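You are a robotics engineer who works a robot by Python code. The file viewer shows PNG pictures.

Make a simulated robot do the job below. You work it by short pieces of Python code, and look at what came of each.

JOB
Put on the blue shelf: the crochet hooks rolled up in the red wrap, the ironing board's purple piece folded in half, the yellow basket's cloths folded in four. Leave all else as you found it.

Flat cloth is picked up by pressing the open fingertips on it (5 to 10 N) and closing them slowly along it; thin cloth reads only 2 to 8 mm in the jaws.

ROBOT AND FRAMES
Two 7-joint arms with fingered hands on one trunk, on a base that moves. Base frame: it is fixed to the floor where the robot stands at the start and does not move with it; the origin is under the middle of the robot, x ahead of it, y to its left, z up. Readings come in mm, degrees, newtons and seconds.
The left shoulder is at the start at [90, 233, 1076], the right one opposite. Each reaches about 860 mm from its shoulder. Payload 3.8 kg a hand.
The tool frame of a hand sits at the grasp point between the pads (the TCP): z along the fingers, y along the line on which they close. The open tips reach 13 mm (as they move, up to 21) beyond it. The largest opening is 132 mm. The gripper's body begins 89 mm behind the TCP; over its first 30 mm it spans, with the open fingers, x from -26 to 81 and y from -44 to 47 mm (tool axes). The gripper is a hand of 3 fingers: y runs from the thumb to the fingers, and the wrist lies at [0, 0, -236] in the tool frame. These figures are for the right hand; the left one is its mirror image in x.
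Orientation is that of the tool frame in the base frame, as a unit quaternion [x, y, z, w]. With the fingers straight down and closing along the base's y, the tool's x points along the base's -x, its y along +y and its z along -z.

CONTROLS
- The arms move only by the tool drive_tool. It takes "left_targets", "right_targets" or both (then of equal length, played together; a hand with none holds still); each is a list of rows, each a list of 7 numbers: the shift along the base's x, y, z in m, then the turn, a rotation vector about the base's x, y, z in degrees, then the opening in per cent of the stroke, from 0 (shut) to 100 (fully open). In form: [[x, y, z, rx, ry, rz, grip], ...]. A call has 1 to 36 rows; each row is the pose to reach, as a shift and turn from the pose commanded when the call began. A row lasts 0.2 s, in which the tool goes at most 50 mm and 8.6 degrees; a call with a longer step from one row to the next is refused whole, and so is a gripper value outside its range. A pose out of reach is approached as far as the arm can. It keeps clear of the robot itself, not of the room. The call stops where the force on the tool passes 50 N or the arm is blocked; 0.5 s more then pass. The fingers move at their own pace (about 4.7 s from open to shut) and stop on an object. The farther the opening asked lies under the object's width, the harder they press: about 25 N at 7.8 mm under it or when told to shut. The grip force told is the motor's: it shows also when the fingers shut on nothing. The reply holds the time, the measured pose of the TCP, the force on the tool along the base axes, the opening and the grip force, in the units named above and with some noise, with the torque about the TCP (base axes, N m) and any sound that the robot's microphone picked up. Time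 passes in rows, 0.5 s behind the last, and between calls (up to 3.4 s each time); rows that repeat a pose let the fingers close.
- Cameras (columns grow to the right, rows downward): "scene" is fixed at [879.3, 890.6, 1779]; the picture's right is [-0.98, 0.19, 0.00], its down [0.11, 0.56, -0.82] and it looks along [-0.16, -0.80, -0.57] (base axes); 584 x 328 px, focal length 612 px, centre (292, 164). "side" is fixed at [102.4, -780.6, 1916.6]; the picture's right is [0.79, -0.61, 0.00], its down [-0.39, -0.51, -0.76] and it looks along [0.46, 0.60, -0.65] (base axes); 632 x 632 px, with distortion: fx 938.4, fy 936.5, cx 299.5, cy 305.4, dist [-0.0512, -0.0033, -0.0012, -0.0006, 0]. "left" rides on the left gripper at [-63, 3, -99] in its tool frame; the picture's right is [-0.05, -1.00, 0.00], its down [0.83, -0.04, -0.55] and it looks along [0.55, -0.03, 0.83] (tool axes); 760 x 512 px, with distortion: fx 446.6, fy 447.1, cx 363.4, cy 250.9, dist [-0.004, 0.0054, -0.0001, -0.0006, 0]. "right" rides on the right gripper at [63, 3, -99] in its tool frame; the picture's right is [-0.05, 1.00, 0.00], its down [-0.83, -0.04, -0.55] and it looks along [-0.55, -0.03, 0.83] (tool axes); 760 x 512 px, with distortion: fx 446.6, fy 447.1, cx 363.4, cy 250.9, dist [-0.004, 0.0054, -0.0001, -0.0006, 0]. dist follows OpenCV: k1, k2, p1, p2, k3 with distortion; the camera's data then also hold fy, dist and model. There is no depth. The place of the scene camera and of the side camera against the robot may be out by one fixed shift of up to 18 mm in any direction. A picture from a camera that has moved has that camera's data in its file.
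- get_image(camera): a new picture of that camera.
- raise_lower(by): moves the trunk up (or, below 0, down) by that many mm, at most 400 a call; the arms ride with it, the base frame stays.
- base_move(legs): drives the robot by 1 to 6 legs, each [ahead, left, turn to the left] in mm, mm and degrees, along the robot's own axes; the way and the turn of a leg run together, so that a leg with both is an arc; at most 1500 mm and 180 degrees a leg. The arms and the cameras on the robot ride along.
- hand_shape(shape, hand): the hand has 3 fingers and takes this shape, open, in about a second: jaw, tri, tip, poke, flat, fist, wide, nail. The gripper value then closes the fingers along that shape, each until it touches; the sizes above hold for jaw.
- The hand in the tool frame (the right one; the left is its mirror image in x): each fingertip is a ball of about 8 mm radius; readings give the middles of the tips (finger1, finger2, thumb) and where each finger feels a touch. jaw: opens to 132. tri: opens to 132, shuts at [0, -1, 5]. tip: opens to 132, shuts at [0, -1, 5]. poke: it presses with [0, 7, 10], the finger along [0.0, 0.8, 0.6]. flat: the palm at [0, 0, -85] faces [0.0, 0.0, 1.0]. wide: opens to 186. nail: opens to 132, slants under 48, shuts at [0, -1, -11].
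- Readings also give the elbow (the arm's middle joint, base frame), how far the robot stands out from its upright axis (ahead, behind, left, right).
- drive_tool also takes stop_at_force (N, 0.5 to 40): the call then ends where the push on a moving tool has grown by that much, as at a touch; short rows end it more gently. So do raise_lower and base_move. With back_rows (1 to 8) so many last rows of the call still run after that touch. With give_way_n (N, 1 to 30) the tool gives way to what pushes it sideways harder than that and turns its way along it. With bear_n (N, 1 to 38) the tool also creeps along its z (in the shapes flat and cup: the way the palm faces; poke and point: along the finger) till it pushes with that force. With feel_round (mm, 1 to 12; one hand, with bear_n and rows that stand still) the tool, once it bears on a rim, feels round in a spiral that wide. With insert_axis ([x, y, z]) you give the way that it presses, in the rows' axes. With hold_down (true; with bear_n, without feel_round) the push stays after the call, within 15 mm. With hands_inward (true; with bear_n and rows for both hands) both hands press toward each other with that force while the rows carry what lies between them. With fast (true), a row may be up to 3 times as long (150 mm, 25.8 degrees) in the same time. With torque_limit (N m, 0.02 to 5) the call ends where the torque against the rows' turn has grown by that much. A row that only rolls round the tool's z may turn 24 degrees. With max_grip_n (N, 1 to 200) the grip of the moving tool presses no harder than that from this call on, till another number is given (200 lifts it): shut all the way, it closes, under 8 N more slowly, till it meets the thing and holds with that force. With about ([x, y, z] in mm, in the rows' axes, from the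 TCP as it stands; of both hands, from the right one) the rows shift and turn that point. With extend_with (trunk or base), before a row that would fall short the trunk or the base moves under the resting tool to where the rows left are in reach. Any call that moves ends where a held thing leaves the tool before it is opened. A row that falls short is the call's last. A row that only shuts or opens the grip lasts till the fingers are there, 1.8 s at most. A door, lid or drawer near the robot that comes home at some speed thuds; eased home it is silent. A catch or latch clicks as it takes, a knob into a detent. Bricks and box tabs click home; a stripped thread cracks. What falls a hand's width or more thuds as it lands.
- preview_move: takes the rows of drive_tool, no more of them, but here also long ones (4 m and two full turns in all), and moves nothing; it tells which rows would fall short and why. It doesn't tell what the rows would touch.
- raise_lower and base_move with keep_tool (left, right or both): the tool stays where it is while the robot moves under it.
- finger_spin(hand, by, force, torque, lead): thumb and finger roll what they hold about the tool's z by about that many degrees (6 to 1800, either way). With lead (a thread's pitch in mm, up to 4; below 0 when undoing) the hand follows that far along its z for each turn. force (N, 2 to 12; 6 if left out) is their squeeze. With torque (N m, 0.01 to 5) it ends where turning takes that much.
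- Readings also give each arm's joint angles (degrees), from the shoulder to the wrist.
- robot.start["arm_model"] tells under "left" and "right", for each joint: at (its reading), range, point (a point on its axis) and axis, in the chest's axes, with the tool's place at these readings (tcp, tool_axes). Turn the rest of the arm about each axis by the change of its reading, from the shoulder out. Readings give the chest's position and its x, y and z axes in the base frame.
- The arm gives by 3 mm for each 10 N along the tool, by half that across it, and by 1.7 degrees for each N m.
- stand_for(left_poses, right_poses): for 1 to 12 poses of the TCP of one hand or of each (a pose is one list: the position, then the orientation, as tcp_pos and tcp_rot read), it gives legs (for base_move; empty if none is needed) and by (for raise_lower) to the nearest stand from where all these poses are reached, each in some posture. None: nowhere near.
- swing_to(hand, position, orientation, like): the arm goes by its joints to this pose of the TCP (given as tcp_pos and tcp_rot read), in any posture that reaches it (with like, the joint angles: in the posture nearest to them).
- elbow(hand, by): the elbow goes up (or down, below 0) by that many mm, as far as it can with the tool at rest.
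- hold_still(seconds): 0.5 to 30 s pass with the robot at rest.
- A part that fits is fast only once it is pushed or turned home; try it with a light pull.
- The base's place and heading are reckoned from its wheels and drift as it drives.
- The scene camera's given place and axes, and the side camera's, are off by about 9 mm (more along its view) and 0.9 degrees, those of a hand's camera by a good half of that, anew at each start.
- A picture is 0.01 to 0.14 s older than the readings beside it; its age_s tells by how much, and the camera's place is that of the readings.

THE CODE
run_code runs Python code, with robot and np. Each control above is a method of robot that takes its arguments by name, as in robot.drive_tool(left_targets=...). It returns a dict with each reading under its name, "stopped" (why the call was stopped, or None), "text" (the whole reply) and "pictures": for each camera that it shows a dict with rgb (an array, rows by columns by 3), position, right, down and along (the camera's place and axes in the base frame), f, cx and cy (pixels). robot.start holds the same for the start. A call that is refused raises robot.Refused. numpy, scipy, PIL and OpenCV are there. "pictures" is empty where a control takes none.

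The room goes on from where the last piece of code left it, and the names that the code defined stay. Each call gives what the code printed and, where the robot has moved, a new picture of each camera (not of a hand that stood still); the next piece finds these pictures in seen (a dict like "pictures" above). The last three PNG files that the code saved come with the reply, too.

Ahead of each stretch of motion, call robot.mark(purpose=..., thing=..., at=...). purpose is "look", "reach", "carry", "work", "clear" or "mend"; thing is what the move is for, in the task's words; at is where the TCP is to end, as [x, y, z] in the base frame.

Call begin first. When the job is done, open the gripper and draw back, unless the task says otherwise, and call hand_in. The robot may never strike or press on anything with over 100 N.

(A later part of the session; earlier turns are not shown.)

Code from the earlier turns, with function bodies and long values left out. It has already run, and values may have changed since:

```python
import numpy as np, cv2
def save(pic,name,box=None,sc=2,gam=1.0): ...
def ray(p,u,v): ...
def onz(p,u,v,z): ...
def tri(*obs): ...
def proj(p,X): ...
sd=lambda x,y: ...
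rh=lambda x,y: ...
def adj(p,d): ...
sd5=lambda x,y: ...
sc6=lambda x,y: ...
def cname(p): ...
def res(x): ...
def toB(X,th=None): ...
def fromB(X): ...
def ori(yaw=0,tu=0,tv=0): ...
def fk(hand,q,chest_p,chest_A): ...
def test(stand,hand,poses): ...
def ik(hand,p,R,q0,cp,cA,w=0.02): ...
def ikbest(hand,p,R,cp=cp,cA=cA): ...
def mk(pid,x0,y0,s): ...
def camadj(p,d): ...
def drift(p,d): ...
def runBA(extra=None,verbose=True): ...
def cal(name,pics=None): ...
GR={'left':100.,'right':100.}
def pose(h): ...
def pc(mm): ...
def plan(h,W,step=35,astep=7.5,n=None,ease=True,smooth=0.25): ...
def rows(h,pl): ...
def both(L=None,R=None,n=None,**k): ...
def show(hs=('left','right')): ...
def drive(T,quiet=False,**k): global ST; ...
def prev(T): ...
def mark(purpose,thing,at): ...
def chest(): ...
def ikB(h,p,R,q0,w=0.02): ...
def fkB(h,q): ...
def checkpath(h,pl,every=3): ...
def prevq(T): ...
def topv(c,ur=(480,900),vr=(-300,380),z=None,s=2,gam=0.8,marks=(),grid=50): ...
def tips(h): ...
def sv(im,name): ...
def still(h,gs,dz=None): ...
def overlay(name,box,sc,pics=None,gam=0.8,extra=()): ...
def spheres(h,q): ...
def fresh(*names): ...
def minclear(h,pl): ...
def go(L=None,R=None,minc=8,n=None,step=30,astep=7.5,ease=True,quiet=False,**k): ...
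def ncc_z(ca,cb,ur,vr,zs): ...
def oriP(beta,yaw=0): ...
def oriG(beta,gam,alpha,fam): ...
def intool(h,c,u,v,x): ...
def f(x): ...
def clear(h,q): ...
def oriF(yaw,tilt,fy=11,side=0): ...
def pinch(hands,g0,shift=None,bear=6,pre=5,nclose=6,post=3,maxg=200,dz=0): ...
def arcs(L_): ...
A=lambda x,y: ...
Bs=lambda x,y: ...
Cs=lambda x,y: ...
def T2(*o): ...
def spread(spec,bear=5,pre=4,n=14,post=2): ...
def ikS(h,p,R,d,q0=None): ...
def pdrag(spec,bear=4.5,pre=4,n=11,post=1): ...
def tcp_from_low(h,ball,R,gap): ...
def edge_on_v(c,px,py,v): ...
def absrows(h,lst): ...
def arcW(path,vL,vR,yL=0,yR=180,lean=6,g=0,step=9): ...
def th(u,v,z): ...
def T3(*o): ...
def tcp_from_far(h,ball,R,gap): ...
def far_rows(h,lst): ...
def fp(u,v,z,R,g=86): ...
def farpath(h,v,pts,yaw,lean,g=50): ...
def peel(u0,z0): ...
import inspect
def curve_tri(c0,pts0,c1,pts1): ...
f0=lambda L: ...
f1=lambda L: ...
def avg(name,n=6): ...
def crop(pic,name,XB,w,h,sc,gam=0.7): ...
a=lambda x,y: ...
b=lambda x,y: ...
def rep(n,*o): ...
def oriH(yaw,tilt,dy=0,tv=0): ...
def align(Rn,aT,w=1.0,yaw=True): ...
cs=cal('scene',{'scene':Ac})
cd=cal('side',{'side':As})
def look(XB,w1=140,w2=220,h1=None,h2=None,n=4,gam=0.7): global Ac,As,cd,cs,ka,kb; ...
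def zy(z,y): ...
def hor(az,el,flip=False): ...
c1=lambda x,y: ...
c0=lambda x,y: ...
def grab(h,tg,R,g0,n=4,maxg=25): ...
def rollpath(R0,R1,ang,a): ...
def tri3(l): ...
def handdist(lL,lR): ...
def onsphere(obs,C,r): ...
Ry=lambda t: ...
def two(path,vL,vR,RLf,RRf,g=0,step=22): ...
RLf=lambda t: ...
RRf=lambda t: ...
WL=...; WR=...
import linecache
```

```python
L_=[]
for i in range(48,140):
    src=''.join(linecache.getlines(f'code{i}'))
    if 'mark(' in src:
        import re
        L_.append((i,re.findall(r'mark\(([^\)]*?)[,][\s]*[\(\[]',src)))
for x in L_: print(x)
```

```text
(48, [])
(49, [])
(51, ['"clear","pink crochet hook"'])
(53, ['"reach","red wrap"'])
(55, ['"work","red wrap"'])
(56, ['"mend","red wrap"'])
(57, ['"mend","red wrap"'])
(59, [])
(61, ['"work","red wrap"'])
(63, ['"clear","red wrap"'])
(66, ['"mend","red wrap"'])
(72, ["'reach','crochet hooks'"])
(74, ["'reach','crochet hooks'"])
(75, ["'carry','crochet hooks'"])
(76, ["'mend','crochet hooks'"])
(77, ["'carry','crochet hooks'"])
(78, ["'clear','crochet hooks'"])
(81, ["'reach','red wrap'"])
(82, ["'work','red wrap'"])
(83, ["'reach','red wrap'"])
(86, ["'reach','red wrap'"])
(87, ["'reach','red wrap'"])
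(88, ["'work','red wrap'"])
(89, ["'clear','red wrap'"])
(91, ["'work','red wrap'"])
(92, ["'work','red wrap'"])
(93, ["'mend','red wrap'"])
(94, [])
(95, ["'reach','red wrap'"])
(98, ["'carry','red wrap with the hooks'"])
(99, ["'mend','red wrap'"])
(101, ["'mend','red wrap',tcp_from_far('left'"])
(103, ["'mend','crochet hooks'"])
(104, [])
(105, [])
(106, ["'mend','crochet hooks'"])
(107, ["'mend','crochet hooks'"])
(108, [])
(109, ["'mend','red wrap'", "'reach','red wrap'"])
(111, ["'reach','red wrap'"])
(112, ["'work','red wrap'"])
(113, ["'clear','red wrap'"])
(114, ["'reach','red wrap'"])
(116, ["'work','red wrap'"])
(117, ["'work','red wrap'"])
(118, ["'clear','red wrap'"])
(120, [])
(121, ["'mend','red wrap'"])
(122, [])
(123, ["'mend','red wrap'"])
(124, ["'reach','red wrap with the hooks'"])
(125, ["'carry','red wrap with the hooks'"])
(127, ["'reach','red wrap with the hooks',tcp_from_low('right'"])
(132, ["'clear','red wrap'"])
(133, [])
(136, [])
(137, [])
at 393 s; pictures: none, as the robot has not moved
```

```python
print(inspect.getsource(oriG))
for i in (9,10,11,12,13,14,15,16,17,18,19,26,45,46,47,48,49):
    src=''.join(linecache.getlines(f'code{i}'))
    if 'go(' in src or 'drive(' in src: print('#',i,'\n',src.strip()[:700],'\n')
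print(oriG(57,-19,-2,0).as_matrix().round(2))
```

```text
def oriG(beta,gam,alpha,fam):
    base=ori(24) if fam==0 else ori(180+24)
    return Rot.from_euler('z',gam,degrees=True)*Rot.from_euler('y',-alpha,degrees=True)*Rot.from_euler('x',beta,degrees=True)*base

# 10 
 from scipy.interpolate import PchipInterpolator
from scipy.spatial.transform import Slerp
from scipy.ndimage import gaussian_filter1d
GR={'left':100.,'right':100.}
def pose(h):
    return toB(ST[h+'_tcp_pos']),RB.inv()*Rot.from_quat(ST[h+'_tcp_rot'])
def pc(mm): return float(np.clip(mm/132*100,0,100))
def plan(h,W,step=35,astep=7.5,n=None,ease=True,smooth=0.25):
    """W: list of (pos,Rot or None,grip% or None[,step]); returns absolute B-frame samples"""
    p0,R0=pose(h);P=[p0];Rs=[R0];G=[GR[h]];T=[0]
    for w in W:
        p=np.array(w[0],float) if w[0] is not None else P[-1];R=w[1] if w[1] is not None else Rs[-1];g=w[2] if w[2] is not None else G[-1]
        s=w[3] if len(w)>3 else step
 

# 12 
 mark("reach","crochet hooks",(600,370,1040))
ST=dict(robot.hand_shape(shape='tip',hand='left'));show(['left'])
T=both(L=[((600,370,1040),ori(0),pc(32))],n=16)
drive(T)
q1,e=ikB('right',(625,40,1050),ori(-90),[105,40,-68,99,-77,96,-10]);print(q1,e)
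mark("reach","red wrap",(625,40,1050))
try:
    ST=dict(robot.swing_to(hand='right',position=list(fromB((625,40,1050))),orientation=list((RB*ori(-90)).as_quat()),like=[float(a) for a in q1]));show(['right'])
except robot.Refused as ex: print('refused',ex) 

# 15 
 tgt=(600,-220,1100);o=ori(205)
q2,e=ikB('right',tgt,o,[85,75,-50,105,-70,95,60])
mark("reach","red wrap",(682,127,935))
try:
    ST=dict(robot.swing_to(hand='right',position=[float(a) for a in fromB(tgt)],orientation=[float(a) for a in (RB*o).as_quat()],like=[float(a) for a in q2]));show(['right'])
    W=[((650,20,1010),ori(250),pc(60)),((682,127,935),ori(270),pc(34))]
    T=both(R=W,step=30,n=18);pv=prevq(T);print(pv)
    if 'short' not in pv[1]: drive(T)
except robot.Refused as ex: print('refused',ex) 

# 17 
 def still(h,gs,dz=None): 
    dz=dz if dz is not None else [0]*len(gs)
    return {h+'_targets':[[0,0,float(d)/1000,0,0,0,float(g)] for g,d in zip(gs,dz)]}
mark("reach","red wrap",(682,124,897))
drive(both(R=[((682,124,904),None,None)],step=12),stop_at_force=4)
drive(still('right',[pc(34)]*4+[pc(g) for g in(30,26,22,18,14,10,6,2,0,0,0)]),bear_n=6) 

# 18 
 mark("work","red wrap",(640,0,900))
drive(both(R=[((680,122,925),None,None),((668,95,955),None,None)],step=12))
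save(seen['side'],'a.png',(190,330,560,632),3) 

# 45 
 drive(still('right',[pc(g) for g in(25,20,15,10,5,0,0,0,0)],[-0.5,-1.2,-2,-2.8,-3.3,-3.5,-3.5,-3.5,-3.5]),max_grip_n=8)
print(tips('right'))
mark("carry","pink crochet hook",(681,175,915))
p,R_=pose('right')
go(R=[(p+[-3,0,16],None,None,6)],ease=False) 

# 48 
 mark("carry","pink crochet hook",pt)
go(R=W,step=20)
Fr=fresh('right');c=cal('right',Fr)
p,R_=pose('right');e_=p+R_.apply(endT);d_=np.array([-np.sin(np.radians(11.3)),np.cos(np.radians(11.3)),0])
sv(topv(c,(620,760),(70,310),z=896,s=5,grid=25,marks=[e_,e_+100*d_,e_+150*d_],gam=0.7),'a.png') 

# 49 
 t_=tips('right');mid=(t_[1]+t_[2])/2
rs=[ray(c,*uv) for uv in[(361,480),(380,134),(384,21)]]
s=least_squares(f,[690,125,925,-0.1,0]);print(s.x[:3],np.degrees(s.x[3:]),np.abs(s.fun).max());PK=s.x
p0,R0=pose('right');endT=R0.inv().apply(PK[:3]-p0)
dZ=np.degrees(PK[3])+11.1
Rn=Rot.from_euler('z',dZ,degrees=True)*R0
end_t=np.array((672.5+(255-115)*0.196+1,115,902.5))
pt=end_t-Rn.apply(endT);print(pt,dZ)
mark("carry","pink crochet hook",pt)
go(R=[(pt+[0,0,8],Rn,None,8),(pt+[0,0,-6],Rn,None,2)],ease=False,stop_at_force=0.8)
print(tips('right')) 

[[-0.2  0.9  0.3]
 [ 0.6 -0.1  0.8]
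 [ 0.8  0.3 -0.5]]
at 393 s; pictures: none, as the robot has not moved
```

```python
pL,RL0=pose('left')
mark('mend','red wrap',[603,262,890])
lst=[(pL+RL0.apply([0,0,-d]),RL0,pc(g)) for d,g in((0,8),(0,14),(2,20),(8,26),(18,32),(30,38))]
drive({'left_targets':absrows('left',lst)},quiet=True)
W=[(np.array([490,300,945]),Ry(18)*hor(-90,-62,True),pc(60),14),(np.array([560,272,945]),ori(188,5,-8),pc(90),14),(np.array([603,262,915]),ori(190.7),pc(100),12)]
go(L=W,astep=6)
look(np.array([600,200,890]),w1=160,w2=260,n=2)
cl=cal('left',fresh('left'))
sv(np.hstack([topv(cl,ur=(440,740),vr=(60,370),z=878,s=2,marks=tips('left')),topv(cd,ur=(440,740),vr=(60,370),s=2)]),'a.png')
```

```text
left clear (113, 'palm', 'bshelf', 15) ikerr 5.5
t 400.0 stopped: None
left B [603.8 261.6 915.7] z [0.0, -0.0, -1.0] y [-0.98, -0.19, -0.0] F [-0.6  0.3  0.3] gap 97.9 grip 0.0 
   q [125.8, 37.9, -124.6, 94.5, 123.2, -50.3, -108.9] elbow [ 462.6  456.4 1330.1] tips [[-13.2, 57.6, 4.9], [12.3, 56.8, 5.2], [0.0, -58.6, 3.6]]
  > left joints allow a turn about the tool's z of: [70.0, -300.0]
at 401 s; pictures: scene, left, side, b.png, a.png
```

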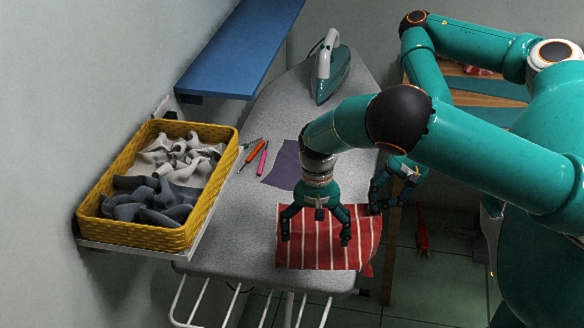

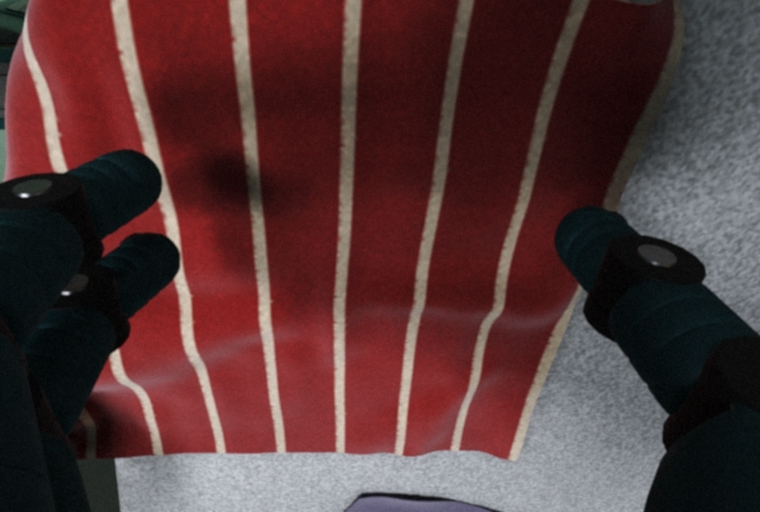

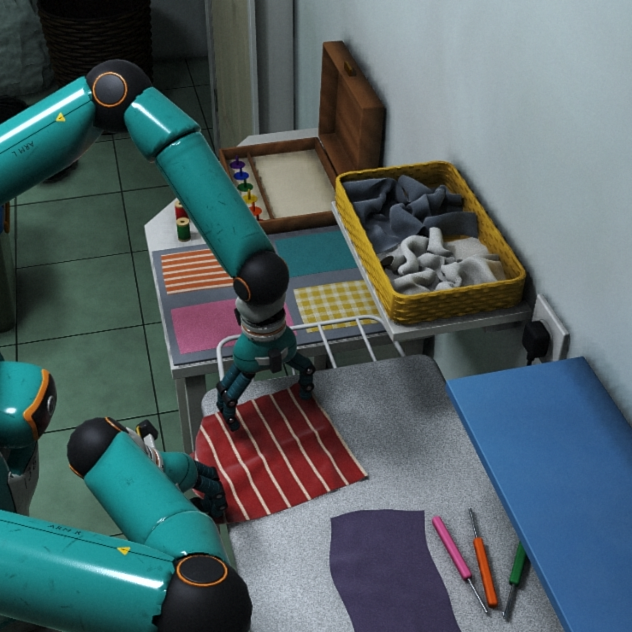

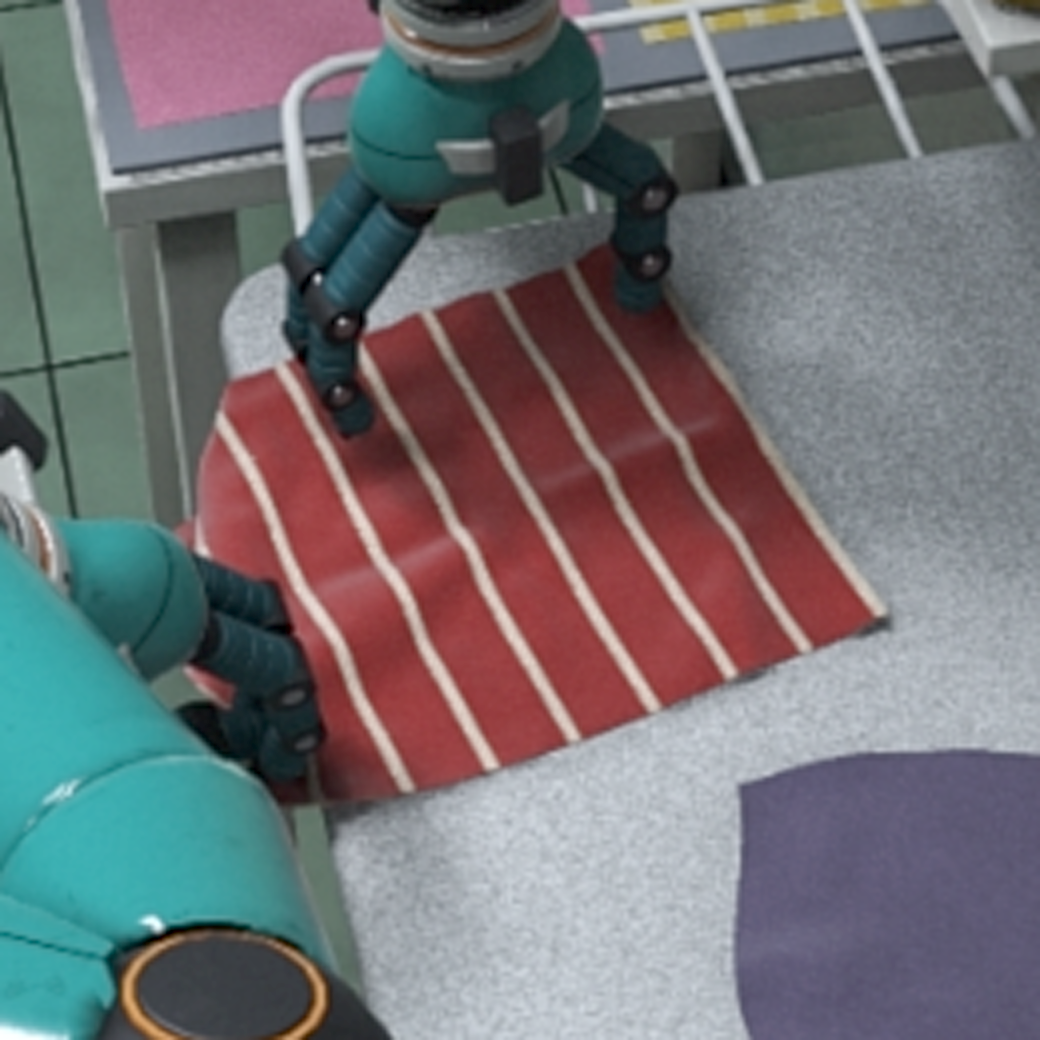

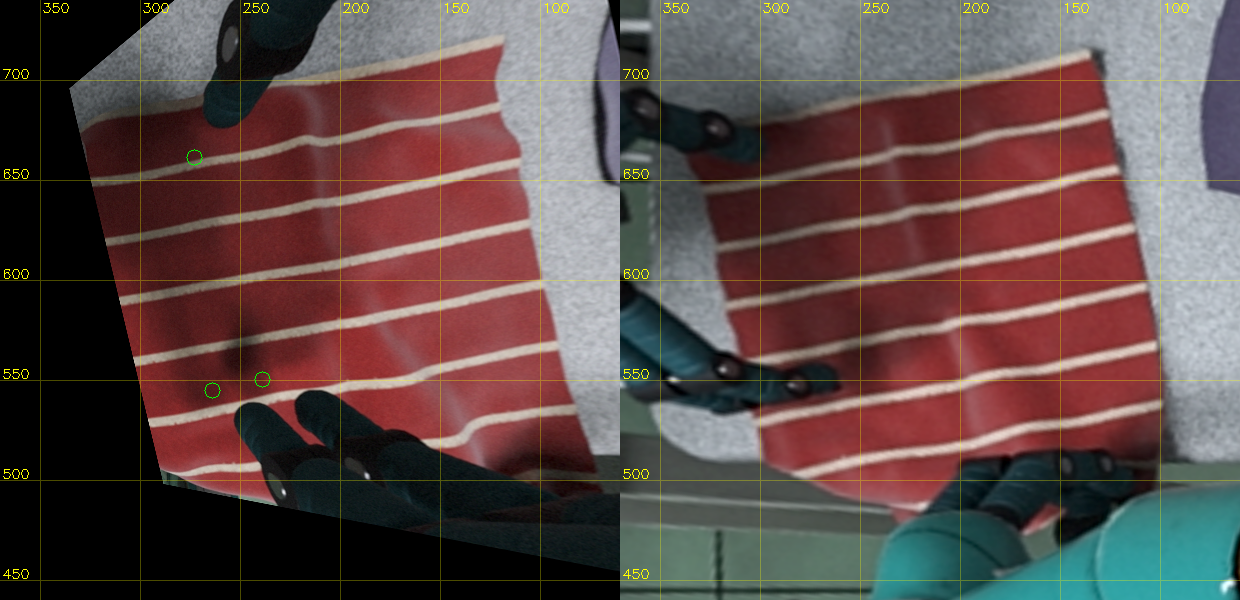

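```python
mark('mend','red wrap',[629,238,890])
go(L=[(np.array([603.8,261.6,894]),None,None,10)],ease=False,quiet=True)
pdrag({'left':([25,-22.5,0],-11,GR['left'],GR['left'])},bear=4,pre=4,n=8,post=0)
look(np.array([600,200,890]),w1=160,w2=260,n=2)
cl=cal('left',fresh('left'))
sv(np.hstack([topv(cl,ur=(440,740),vr=(60,370),z=pose('left')[0][2]-12,s=2,marks=tips('left')),topv(cd,ur=(440,740),vr=(60,370),s=2)]),'a.png')
```

```text
t 405.6 stopped: None
left B [627.6 239.4 890.2] z [-0.0, -0.01, -1.0] y [-1.0, 0.0, 0.0] F [-1.9  1.1  3.1] gap 89.6 grip 1.1 
   q [119.8, 33.3, -120.9, 85.1, 122.2, -52.9, -121.7] elbow [ 479.2  438.5 1292.9] tips [[-12.4, 53.7, 5.6], [12.6, 53.3, 6.3], [0.3, -48.8, 5.6]]
  > left joints allow a turn about the tool's z of: [50.0, -310.0]
at 407 s; pictures: scene, left, side, b.png, a.png
```

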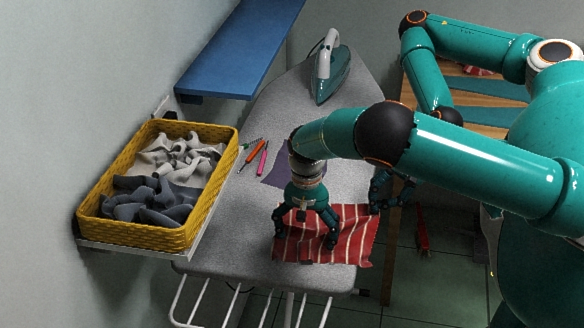

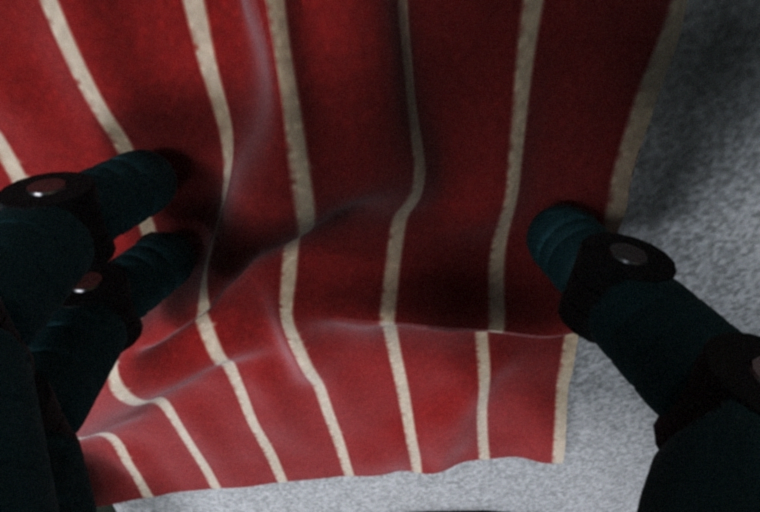

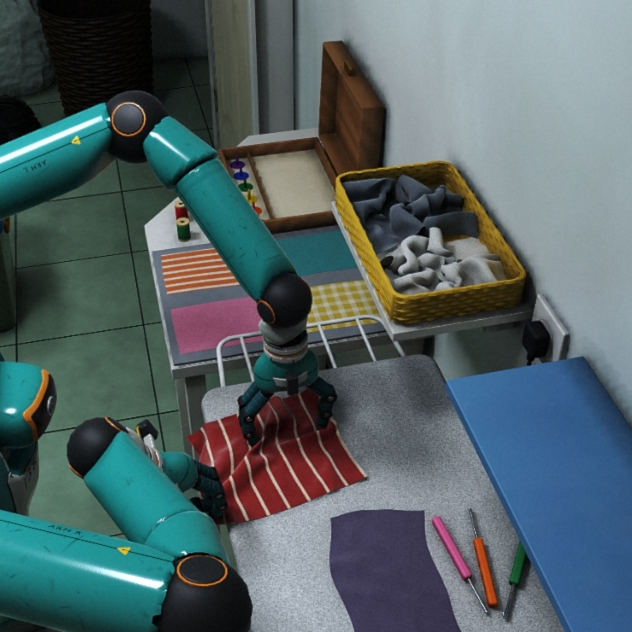

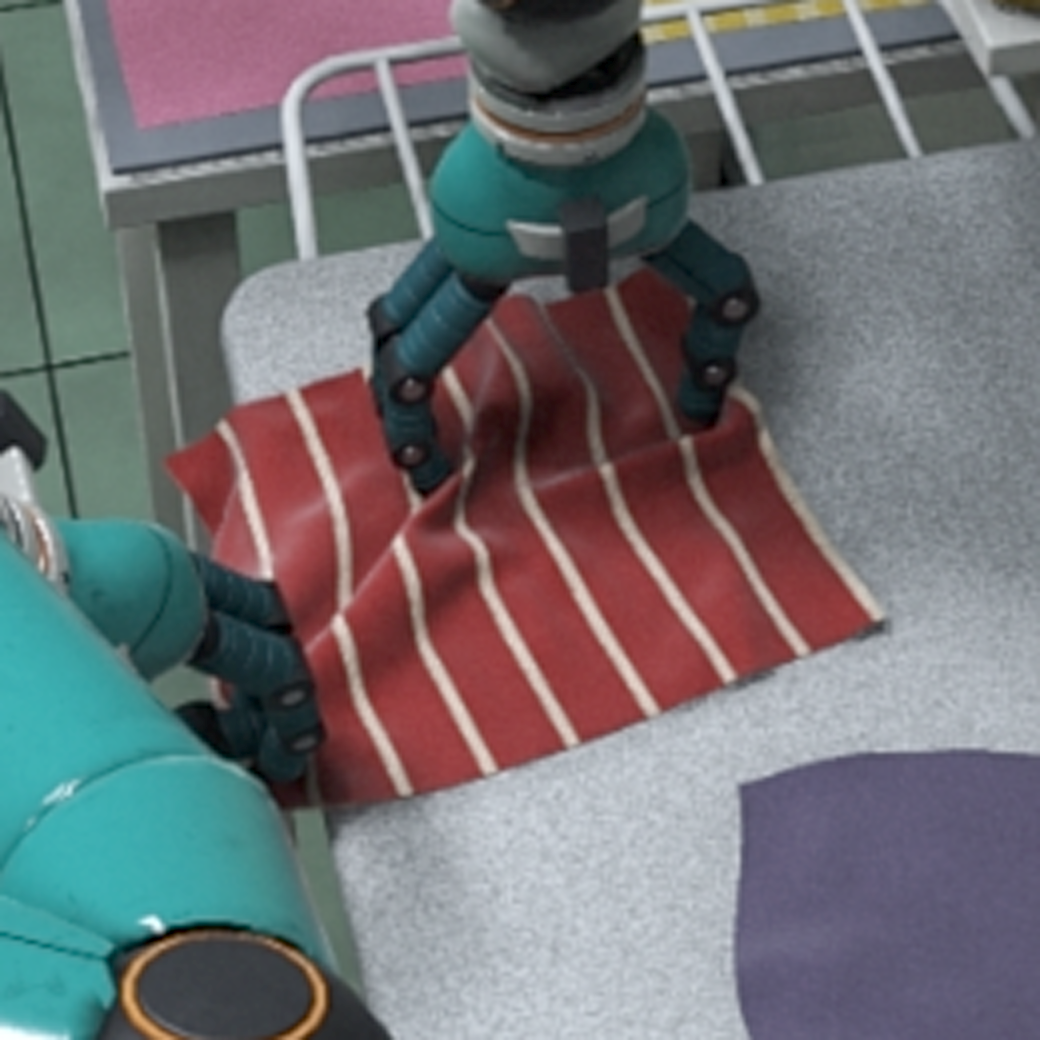

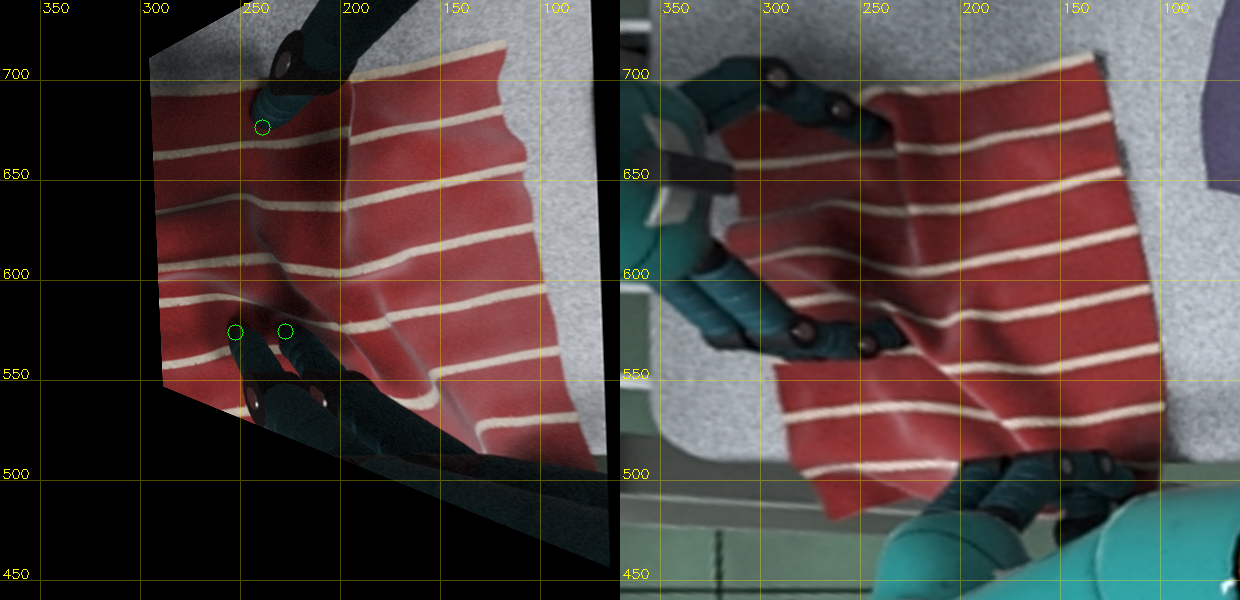

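```python
pR,RR0=pose('right')
mark('mend','red wrap',[668,140,898])
lst=[(pR+np.array(d),RR0,pc(g)) for d,g in (([0,0,0],8),([0,-1,0],14),([0,-6,1],19),([1,-17,3],24),([3,-32,8],28),([6,-44,18],30))]
drive({'right_targets':absrows('right',lst)},quiet=True)
W=[(np.array([530,70,960]),ori(340,20,8),pc(30),20),(np.array([610,105,950]),ori(300,5,3),pc(30),20),(np.array([668,140,922]),ori(281),pc(30),14),(np.array([668,140,902]),ori(281),pc(30),10)]
pl=plan('right',W,astep=7);pL,RL_=pose('left');print(handdist([(pL,RL_)]*len(pl[0]),list(zip(pl[0],pl[1]))))
go(R=W,astep=7)
cr=cal('right',fresh('right'));look(np.array([600,200,890]),w1=160,w2=260,n=1)
sv(np.hstack([topv(cr,ur=(440,740),vr=(60,370),z=885,s=2,marks=tips('right')),topv(cs,ur=(440,740),vr=(60,370),s=2)]),'a.png')
```

```text
([132, 136, 134, 123, 109, 93, 77, 65, 58, 56, 50, 39, 31, 25, 18, 16, 18, 15, 14], array([ 120.,   33., -121.,   85.,  122.,  -53., -122.]), array([  76.,   20.,  -41.,   71., -123.,  107.,  -50.]))
right clear (45, 'cam', 'bshelf', 15) ikerr 5.7
t 413.8 stopped: None
right B [668.3 140.7 902.5] z [0.01, 0.0, -1.0] y [0.19, -0.98, -0.0] F [-0.3  0.3 -0.2] gap 29.5 grip 0.2 
   q [82.7, 27.0, -55.3, 71.6, -109.0, 98.0, -45.3] elbow [ 476.8  -89.  1104.8] tips [[11.8, 22.8, 5.2], [-11.7, 23.0, 5.3], [-0.2, -24.0, 4.1]]
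  > right joints allow a turn about the tool's z of: [230.0, -120.0]
at 414 s; pictures: scene, right, side, b.png, a.png
```

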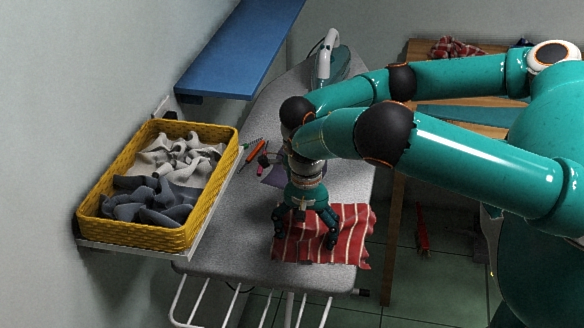

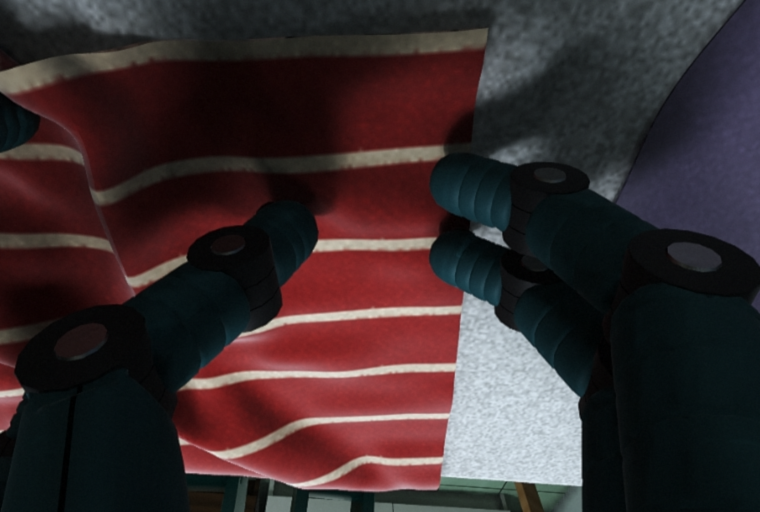

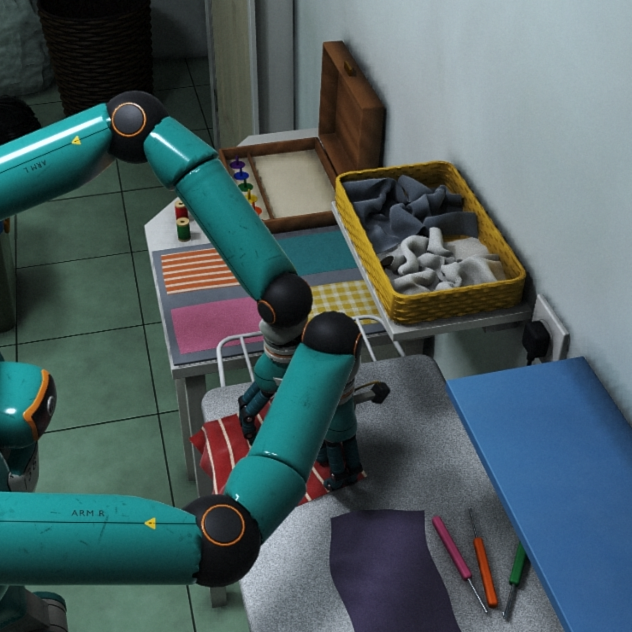

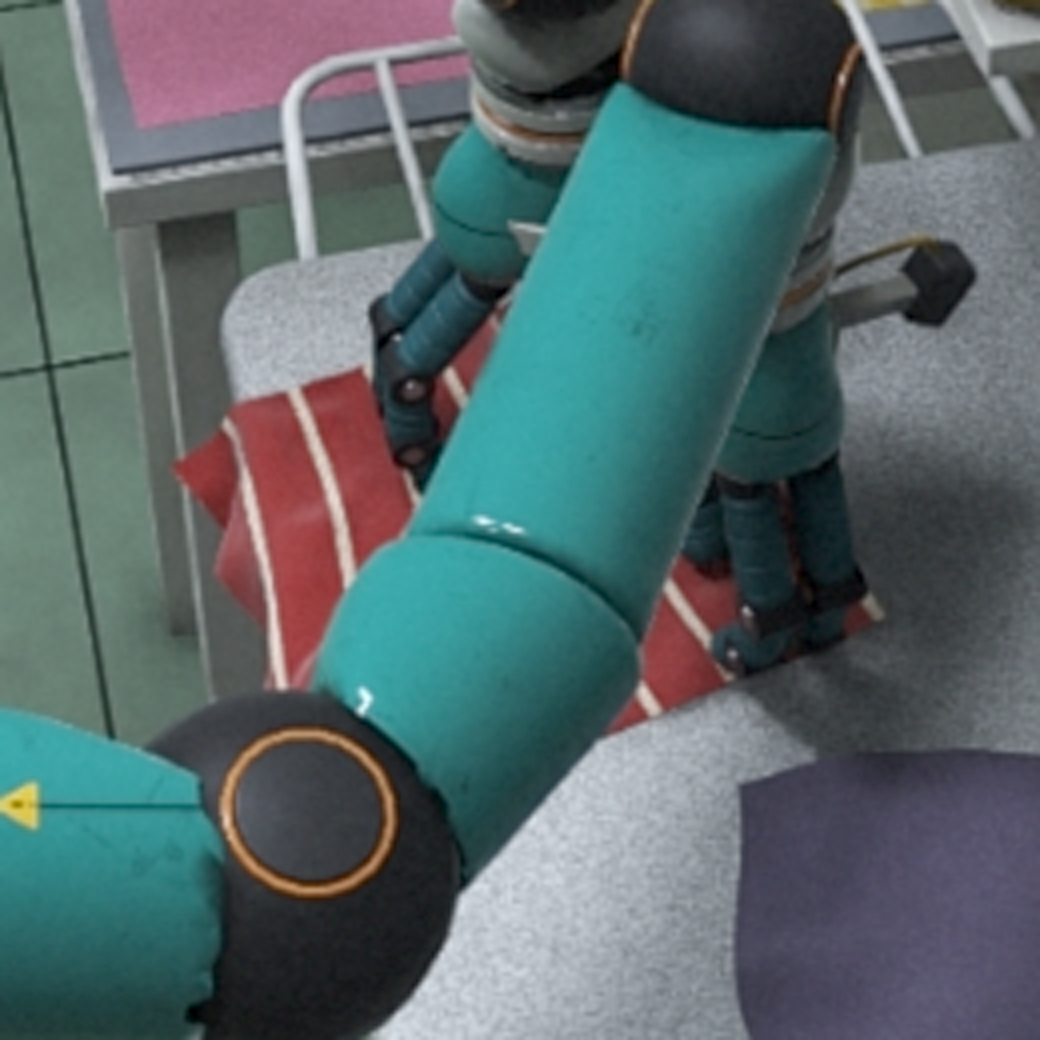

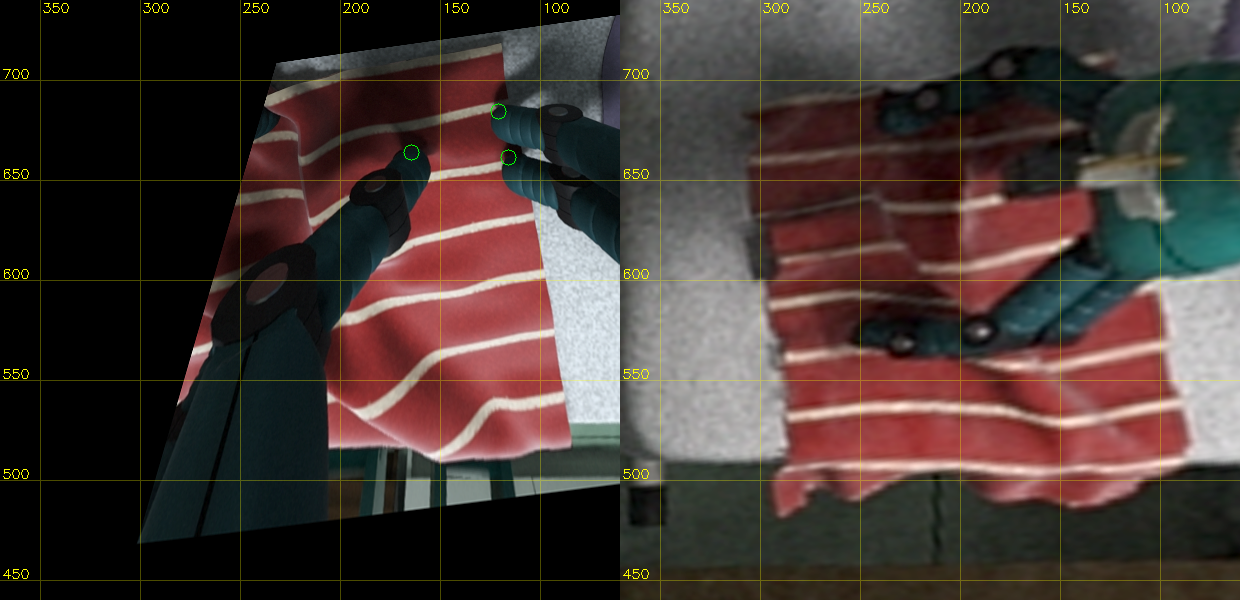

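```python
mark('mend','red wrap',[668,110,897])
pdrag({'left':([9,3,0],0,GR['left'],pc(124)),'right':([0,-31,0],-11,GR['right'],GR['right'])},bear=4,pre=4,n=8,post=0)
cr=cal('right',fresh('right'));cl=cal('left',fresh('left'));look(np.array([600,200,890]),w1=160,w2=260,n=1)
sv(np.hstack([topv(cl,ur=(440,740),vr=(60,330),z=878,s=2,marks=tips('left')),topv(cr,ur=(440,740),vr=(60,330),z=885,s=2,marks=tips('right')),topv(cs,ur=(440,740),vr=(60,330),s=2)]),'a.png')
```

```text
t 416.7 stopped: None
left B [636.9 242.3 889.5] z [0.0, -0.0, -1.0] y [-1.0, 0.0, -0.0] F [-0.8  0.4  0.5] gap 124.0 grip 0.1 
   q [118.9, 33.3, -120.4, 83.2, 121.9, -53.6, -122.9] elbow [ 480.5  440.3 1287.9] tips [[-12.4, 70.4, 5.2], [11.9, 70.0, 5.3], [-0.3, -70.9, 3.6]]
right B [668.6 111.5 898. ] z [0.01, 0.0, -1.0] y [-0.0, -1.0, -0.0] F [-0.9  2.3  4.2] gap 31.6 grip 0.1 
   q [80.2, 30.7, -54.1, 74.8, -109.3, 98.2, -35.7] elbow [ 471.2 -113.1 1099.1] tips [[12.1, 24.6, 5.0], [-11.9, 24.0, 4.6], [-0.2, -24.0, 4.1]]
  > left joints allow a turn about the tool's z of: [50.0, -310.0]
  > right joints allow a turn about the tool's z of: [220.0, -130.0]
at 417 s; pictures: scene, right, left, side, b.png, a.png
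```

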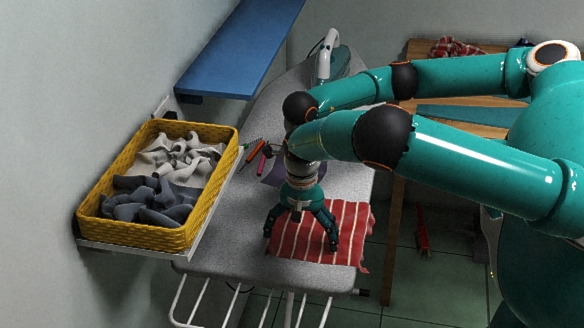

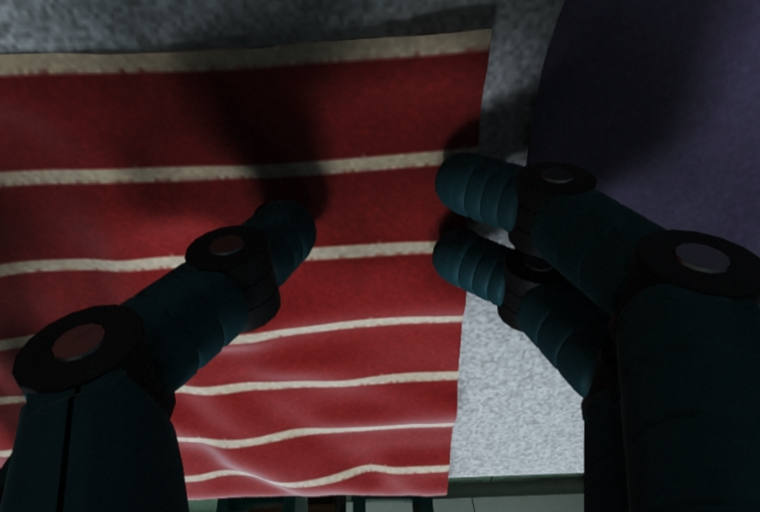

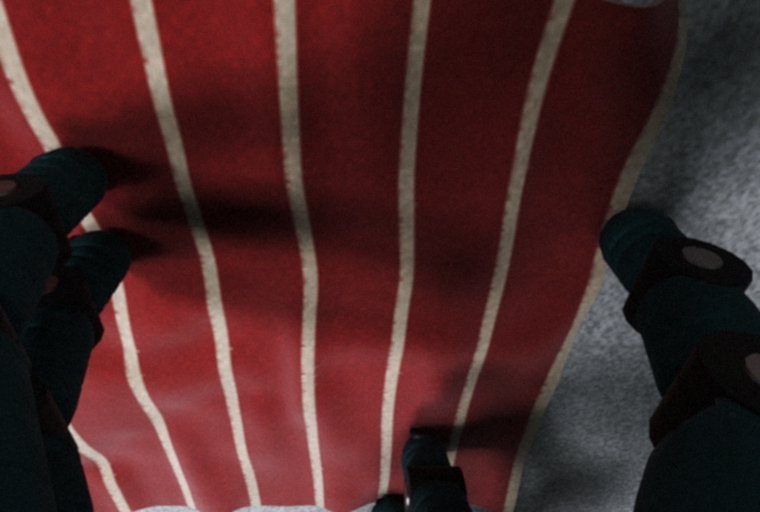

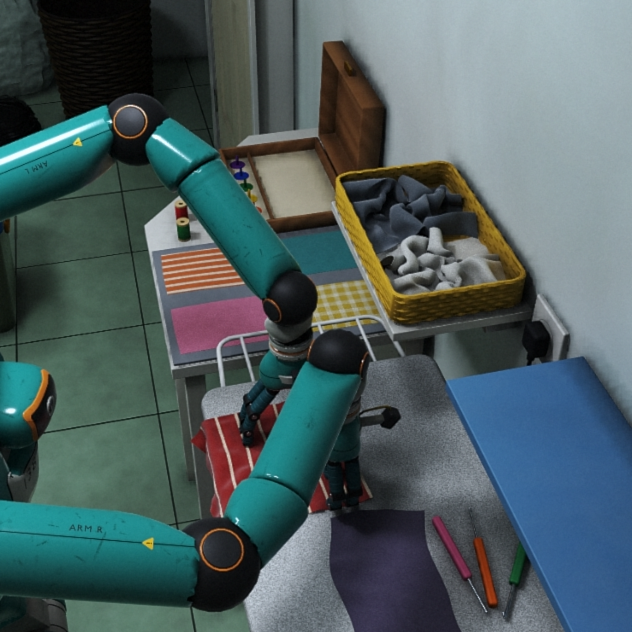

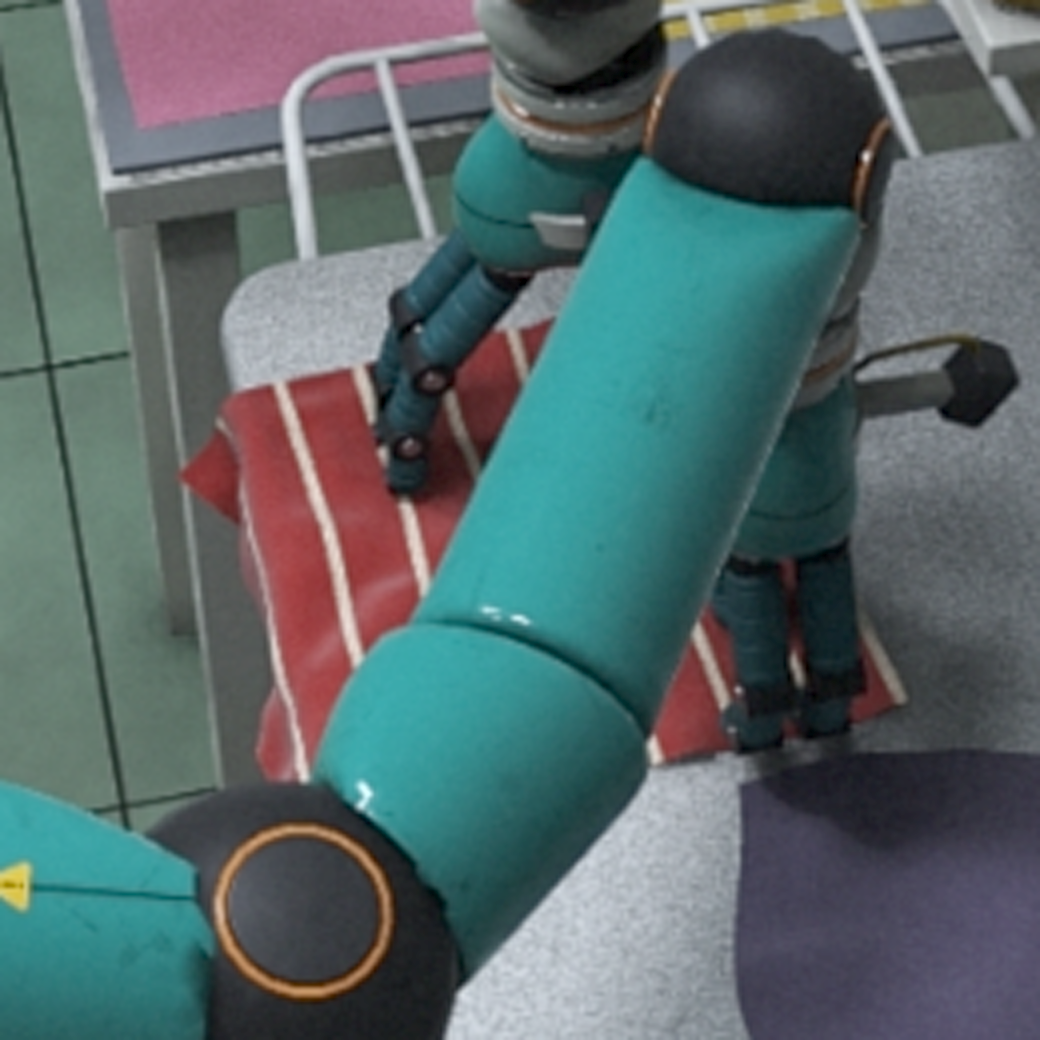

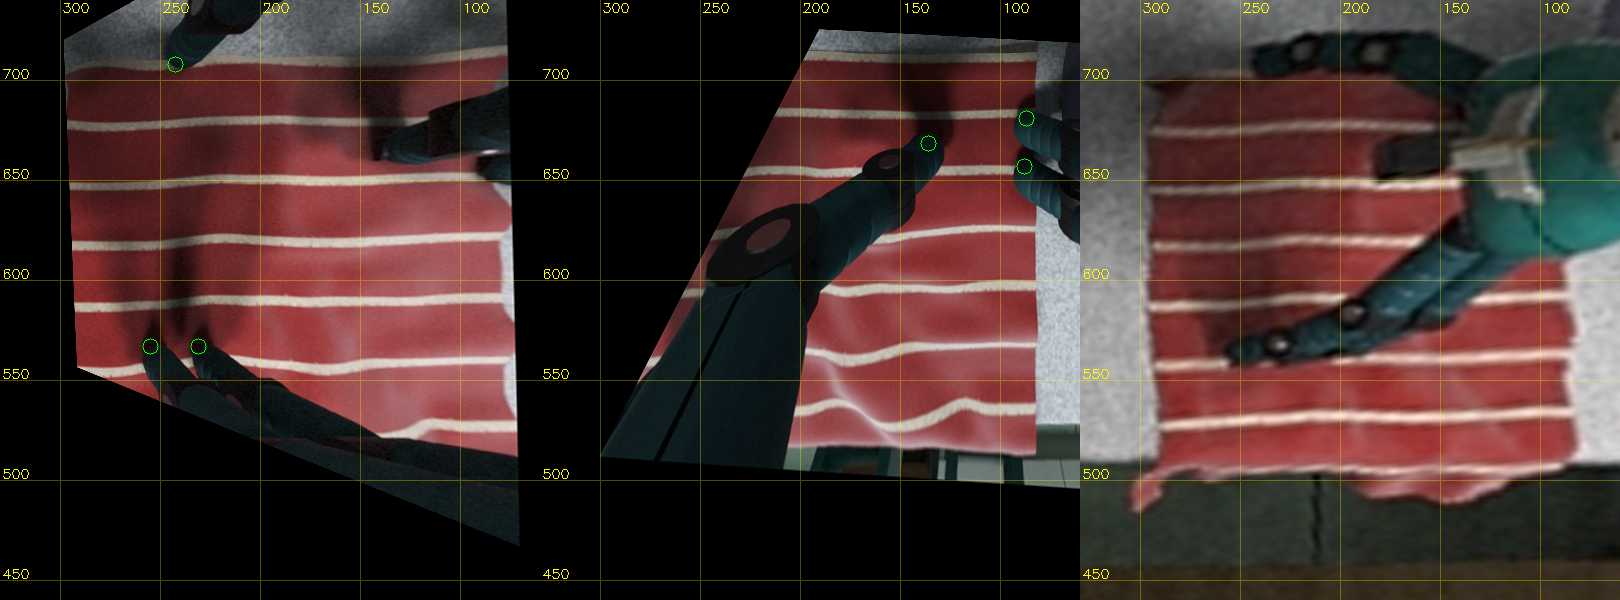

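```python
mark('mend','red wrap',[679,114,897])
pdrag({'left':([11,3,0],0,GR['left'],GR['left']),'right':([11,3,0],0,GR['right'],GR['right'])},bear=4,pre=2,n=4,post=0)
pL,_=pose('left');pR,_=pose('right')
mark('reach','purple piece',[697,-36,898])
WL=[(pL+[0,0,22],None,None,12),(np.array([600,330,960]),ori(180,8,-4),pc(90)),(np.array([540,400,975]),ori(180,15,-6),pc(70))]
WR=[(pR+[0,0,20],None,pc(45),12),(np.array([688,40,935]),ori(268),pc(90),10),(np.array([697,-36,922]),ori(266),pc(118),10)]
go(L=WL,R=WR,step=20)
cr=cal('right',fresh('right'));look(np.array([620,80,890]),w1=200,w2=320,n=2)
sv(np.hstack([topv(cr,ur=(440,900),vr=(-180,330),z=885,s=1.5,marks=tips('right')),topv(cs,ur=(440,900),vr=(-180,330),s=1.5)]),'a.png')
```

```text
t 418.4 stopped: None
left B [647.3 245.  888.3] z [-0.01, -0.01, -1.0] y [-1.0, 0.0, 0.01] F [-2.3  0.5  4. ] gap 124.2 grip 0.1 
   q [117.3, 33.0, -119.4, 79.8, 122.4, -55.5, -125.4] elbow [ 482.9  440.2 1280.2] tips [[-11.8, 69.5, 4.5], [11.9, 70.0, 5.3], [-0.3, -70.9, 3.6]]
right B [679.1 112.8 898.5] z [0.01, -0.0, -1.0] y [-0.0, -1.0, 0.0] F [-1.9  0.   2.9] gap 30.0 grip 0.1 
   q [81.5, 29.3, -54.5, 70.7, -109.4, 97.7, -37.6] elbow [ 474.5 -103.  1103. ] tips [[12.1, 24.6, 5.0], [-11.9, 24.0, 4.6], [-0.2, -24.0, 4.1]]
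  > left joints allow a turn about the tool's z of: [50.0, -320.0]
  > right joints allow a turn about the tool's z of: [220.0, -130.0]
left clear (72, 'palm', 'bshelf', 2) ikerr 0.0
right clear (52, 'cam', 'blue', 9) ikerr 0.0
t 423.1 stopped: None
left B [540.9 399.9 973. ] z [0.27, -0.1, -0.96] y [-0.96, -0.02, -0.27] F [-1.7  0.8  0.1] gap 70.3 grip 0.1 
   q [131.4, 79.0, -125.0, 132.0, 87.0, -49.2, -104.3] elbow [ 346.4  651.3 1343.1] tips [[-12.0, 42.4, 4.0], [11.9, 42.8, 4.8], [-0.5, -44.4, 3.2]]
right B [697.  -35.4 919.3] z [-0.0, 0.01, -1.0] y [-0.06, -1.0, -0.01] F [-0.3  0.5 -0.1] gap 116.9 grip 0.1 
   q [77.4, 46.3, -50.3, 73.2, -104.6, 98.3, -48.3] elbow [ 446.6 -196.1 1119.1] tips [[12.4, 66.8, 5.0], [-12.3, 66.3, 5.0], [-0.4, -67.9, 3.4]]
  > left joints allow a turn about the tool's z of: [60.0, -270.0]
  > right joints allow a turn about the tool's z of: [230.0, -120.0]
at 423 s; pictures: scene, right, left, side, b.png, a.png
```

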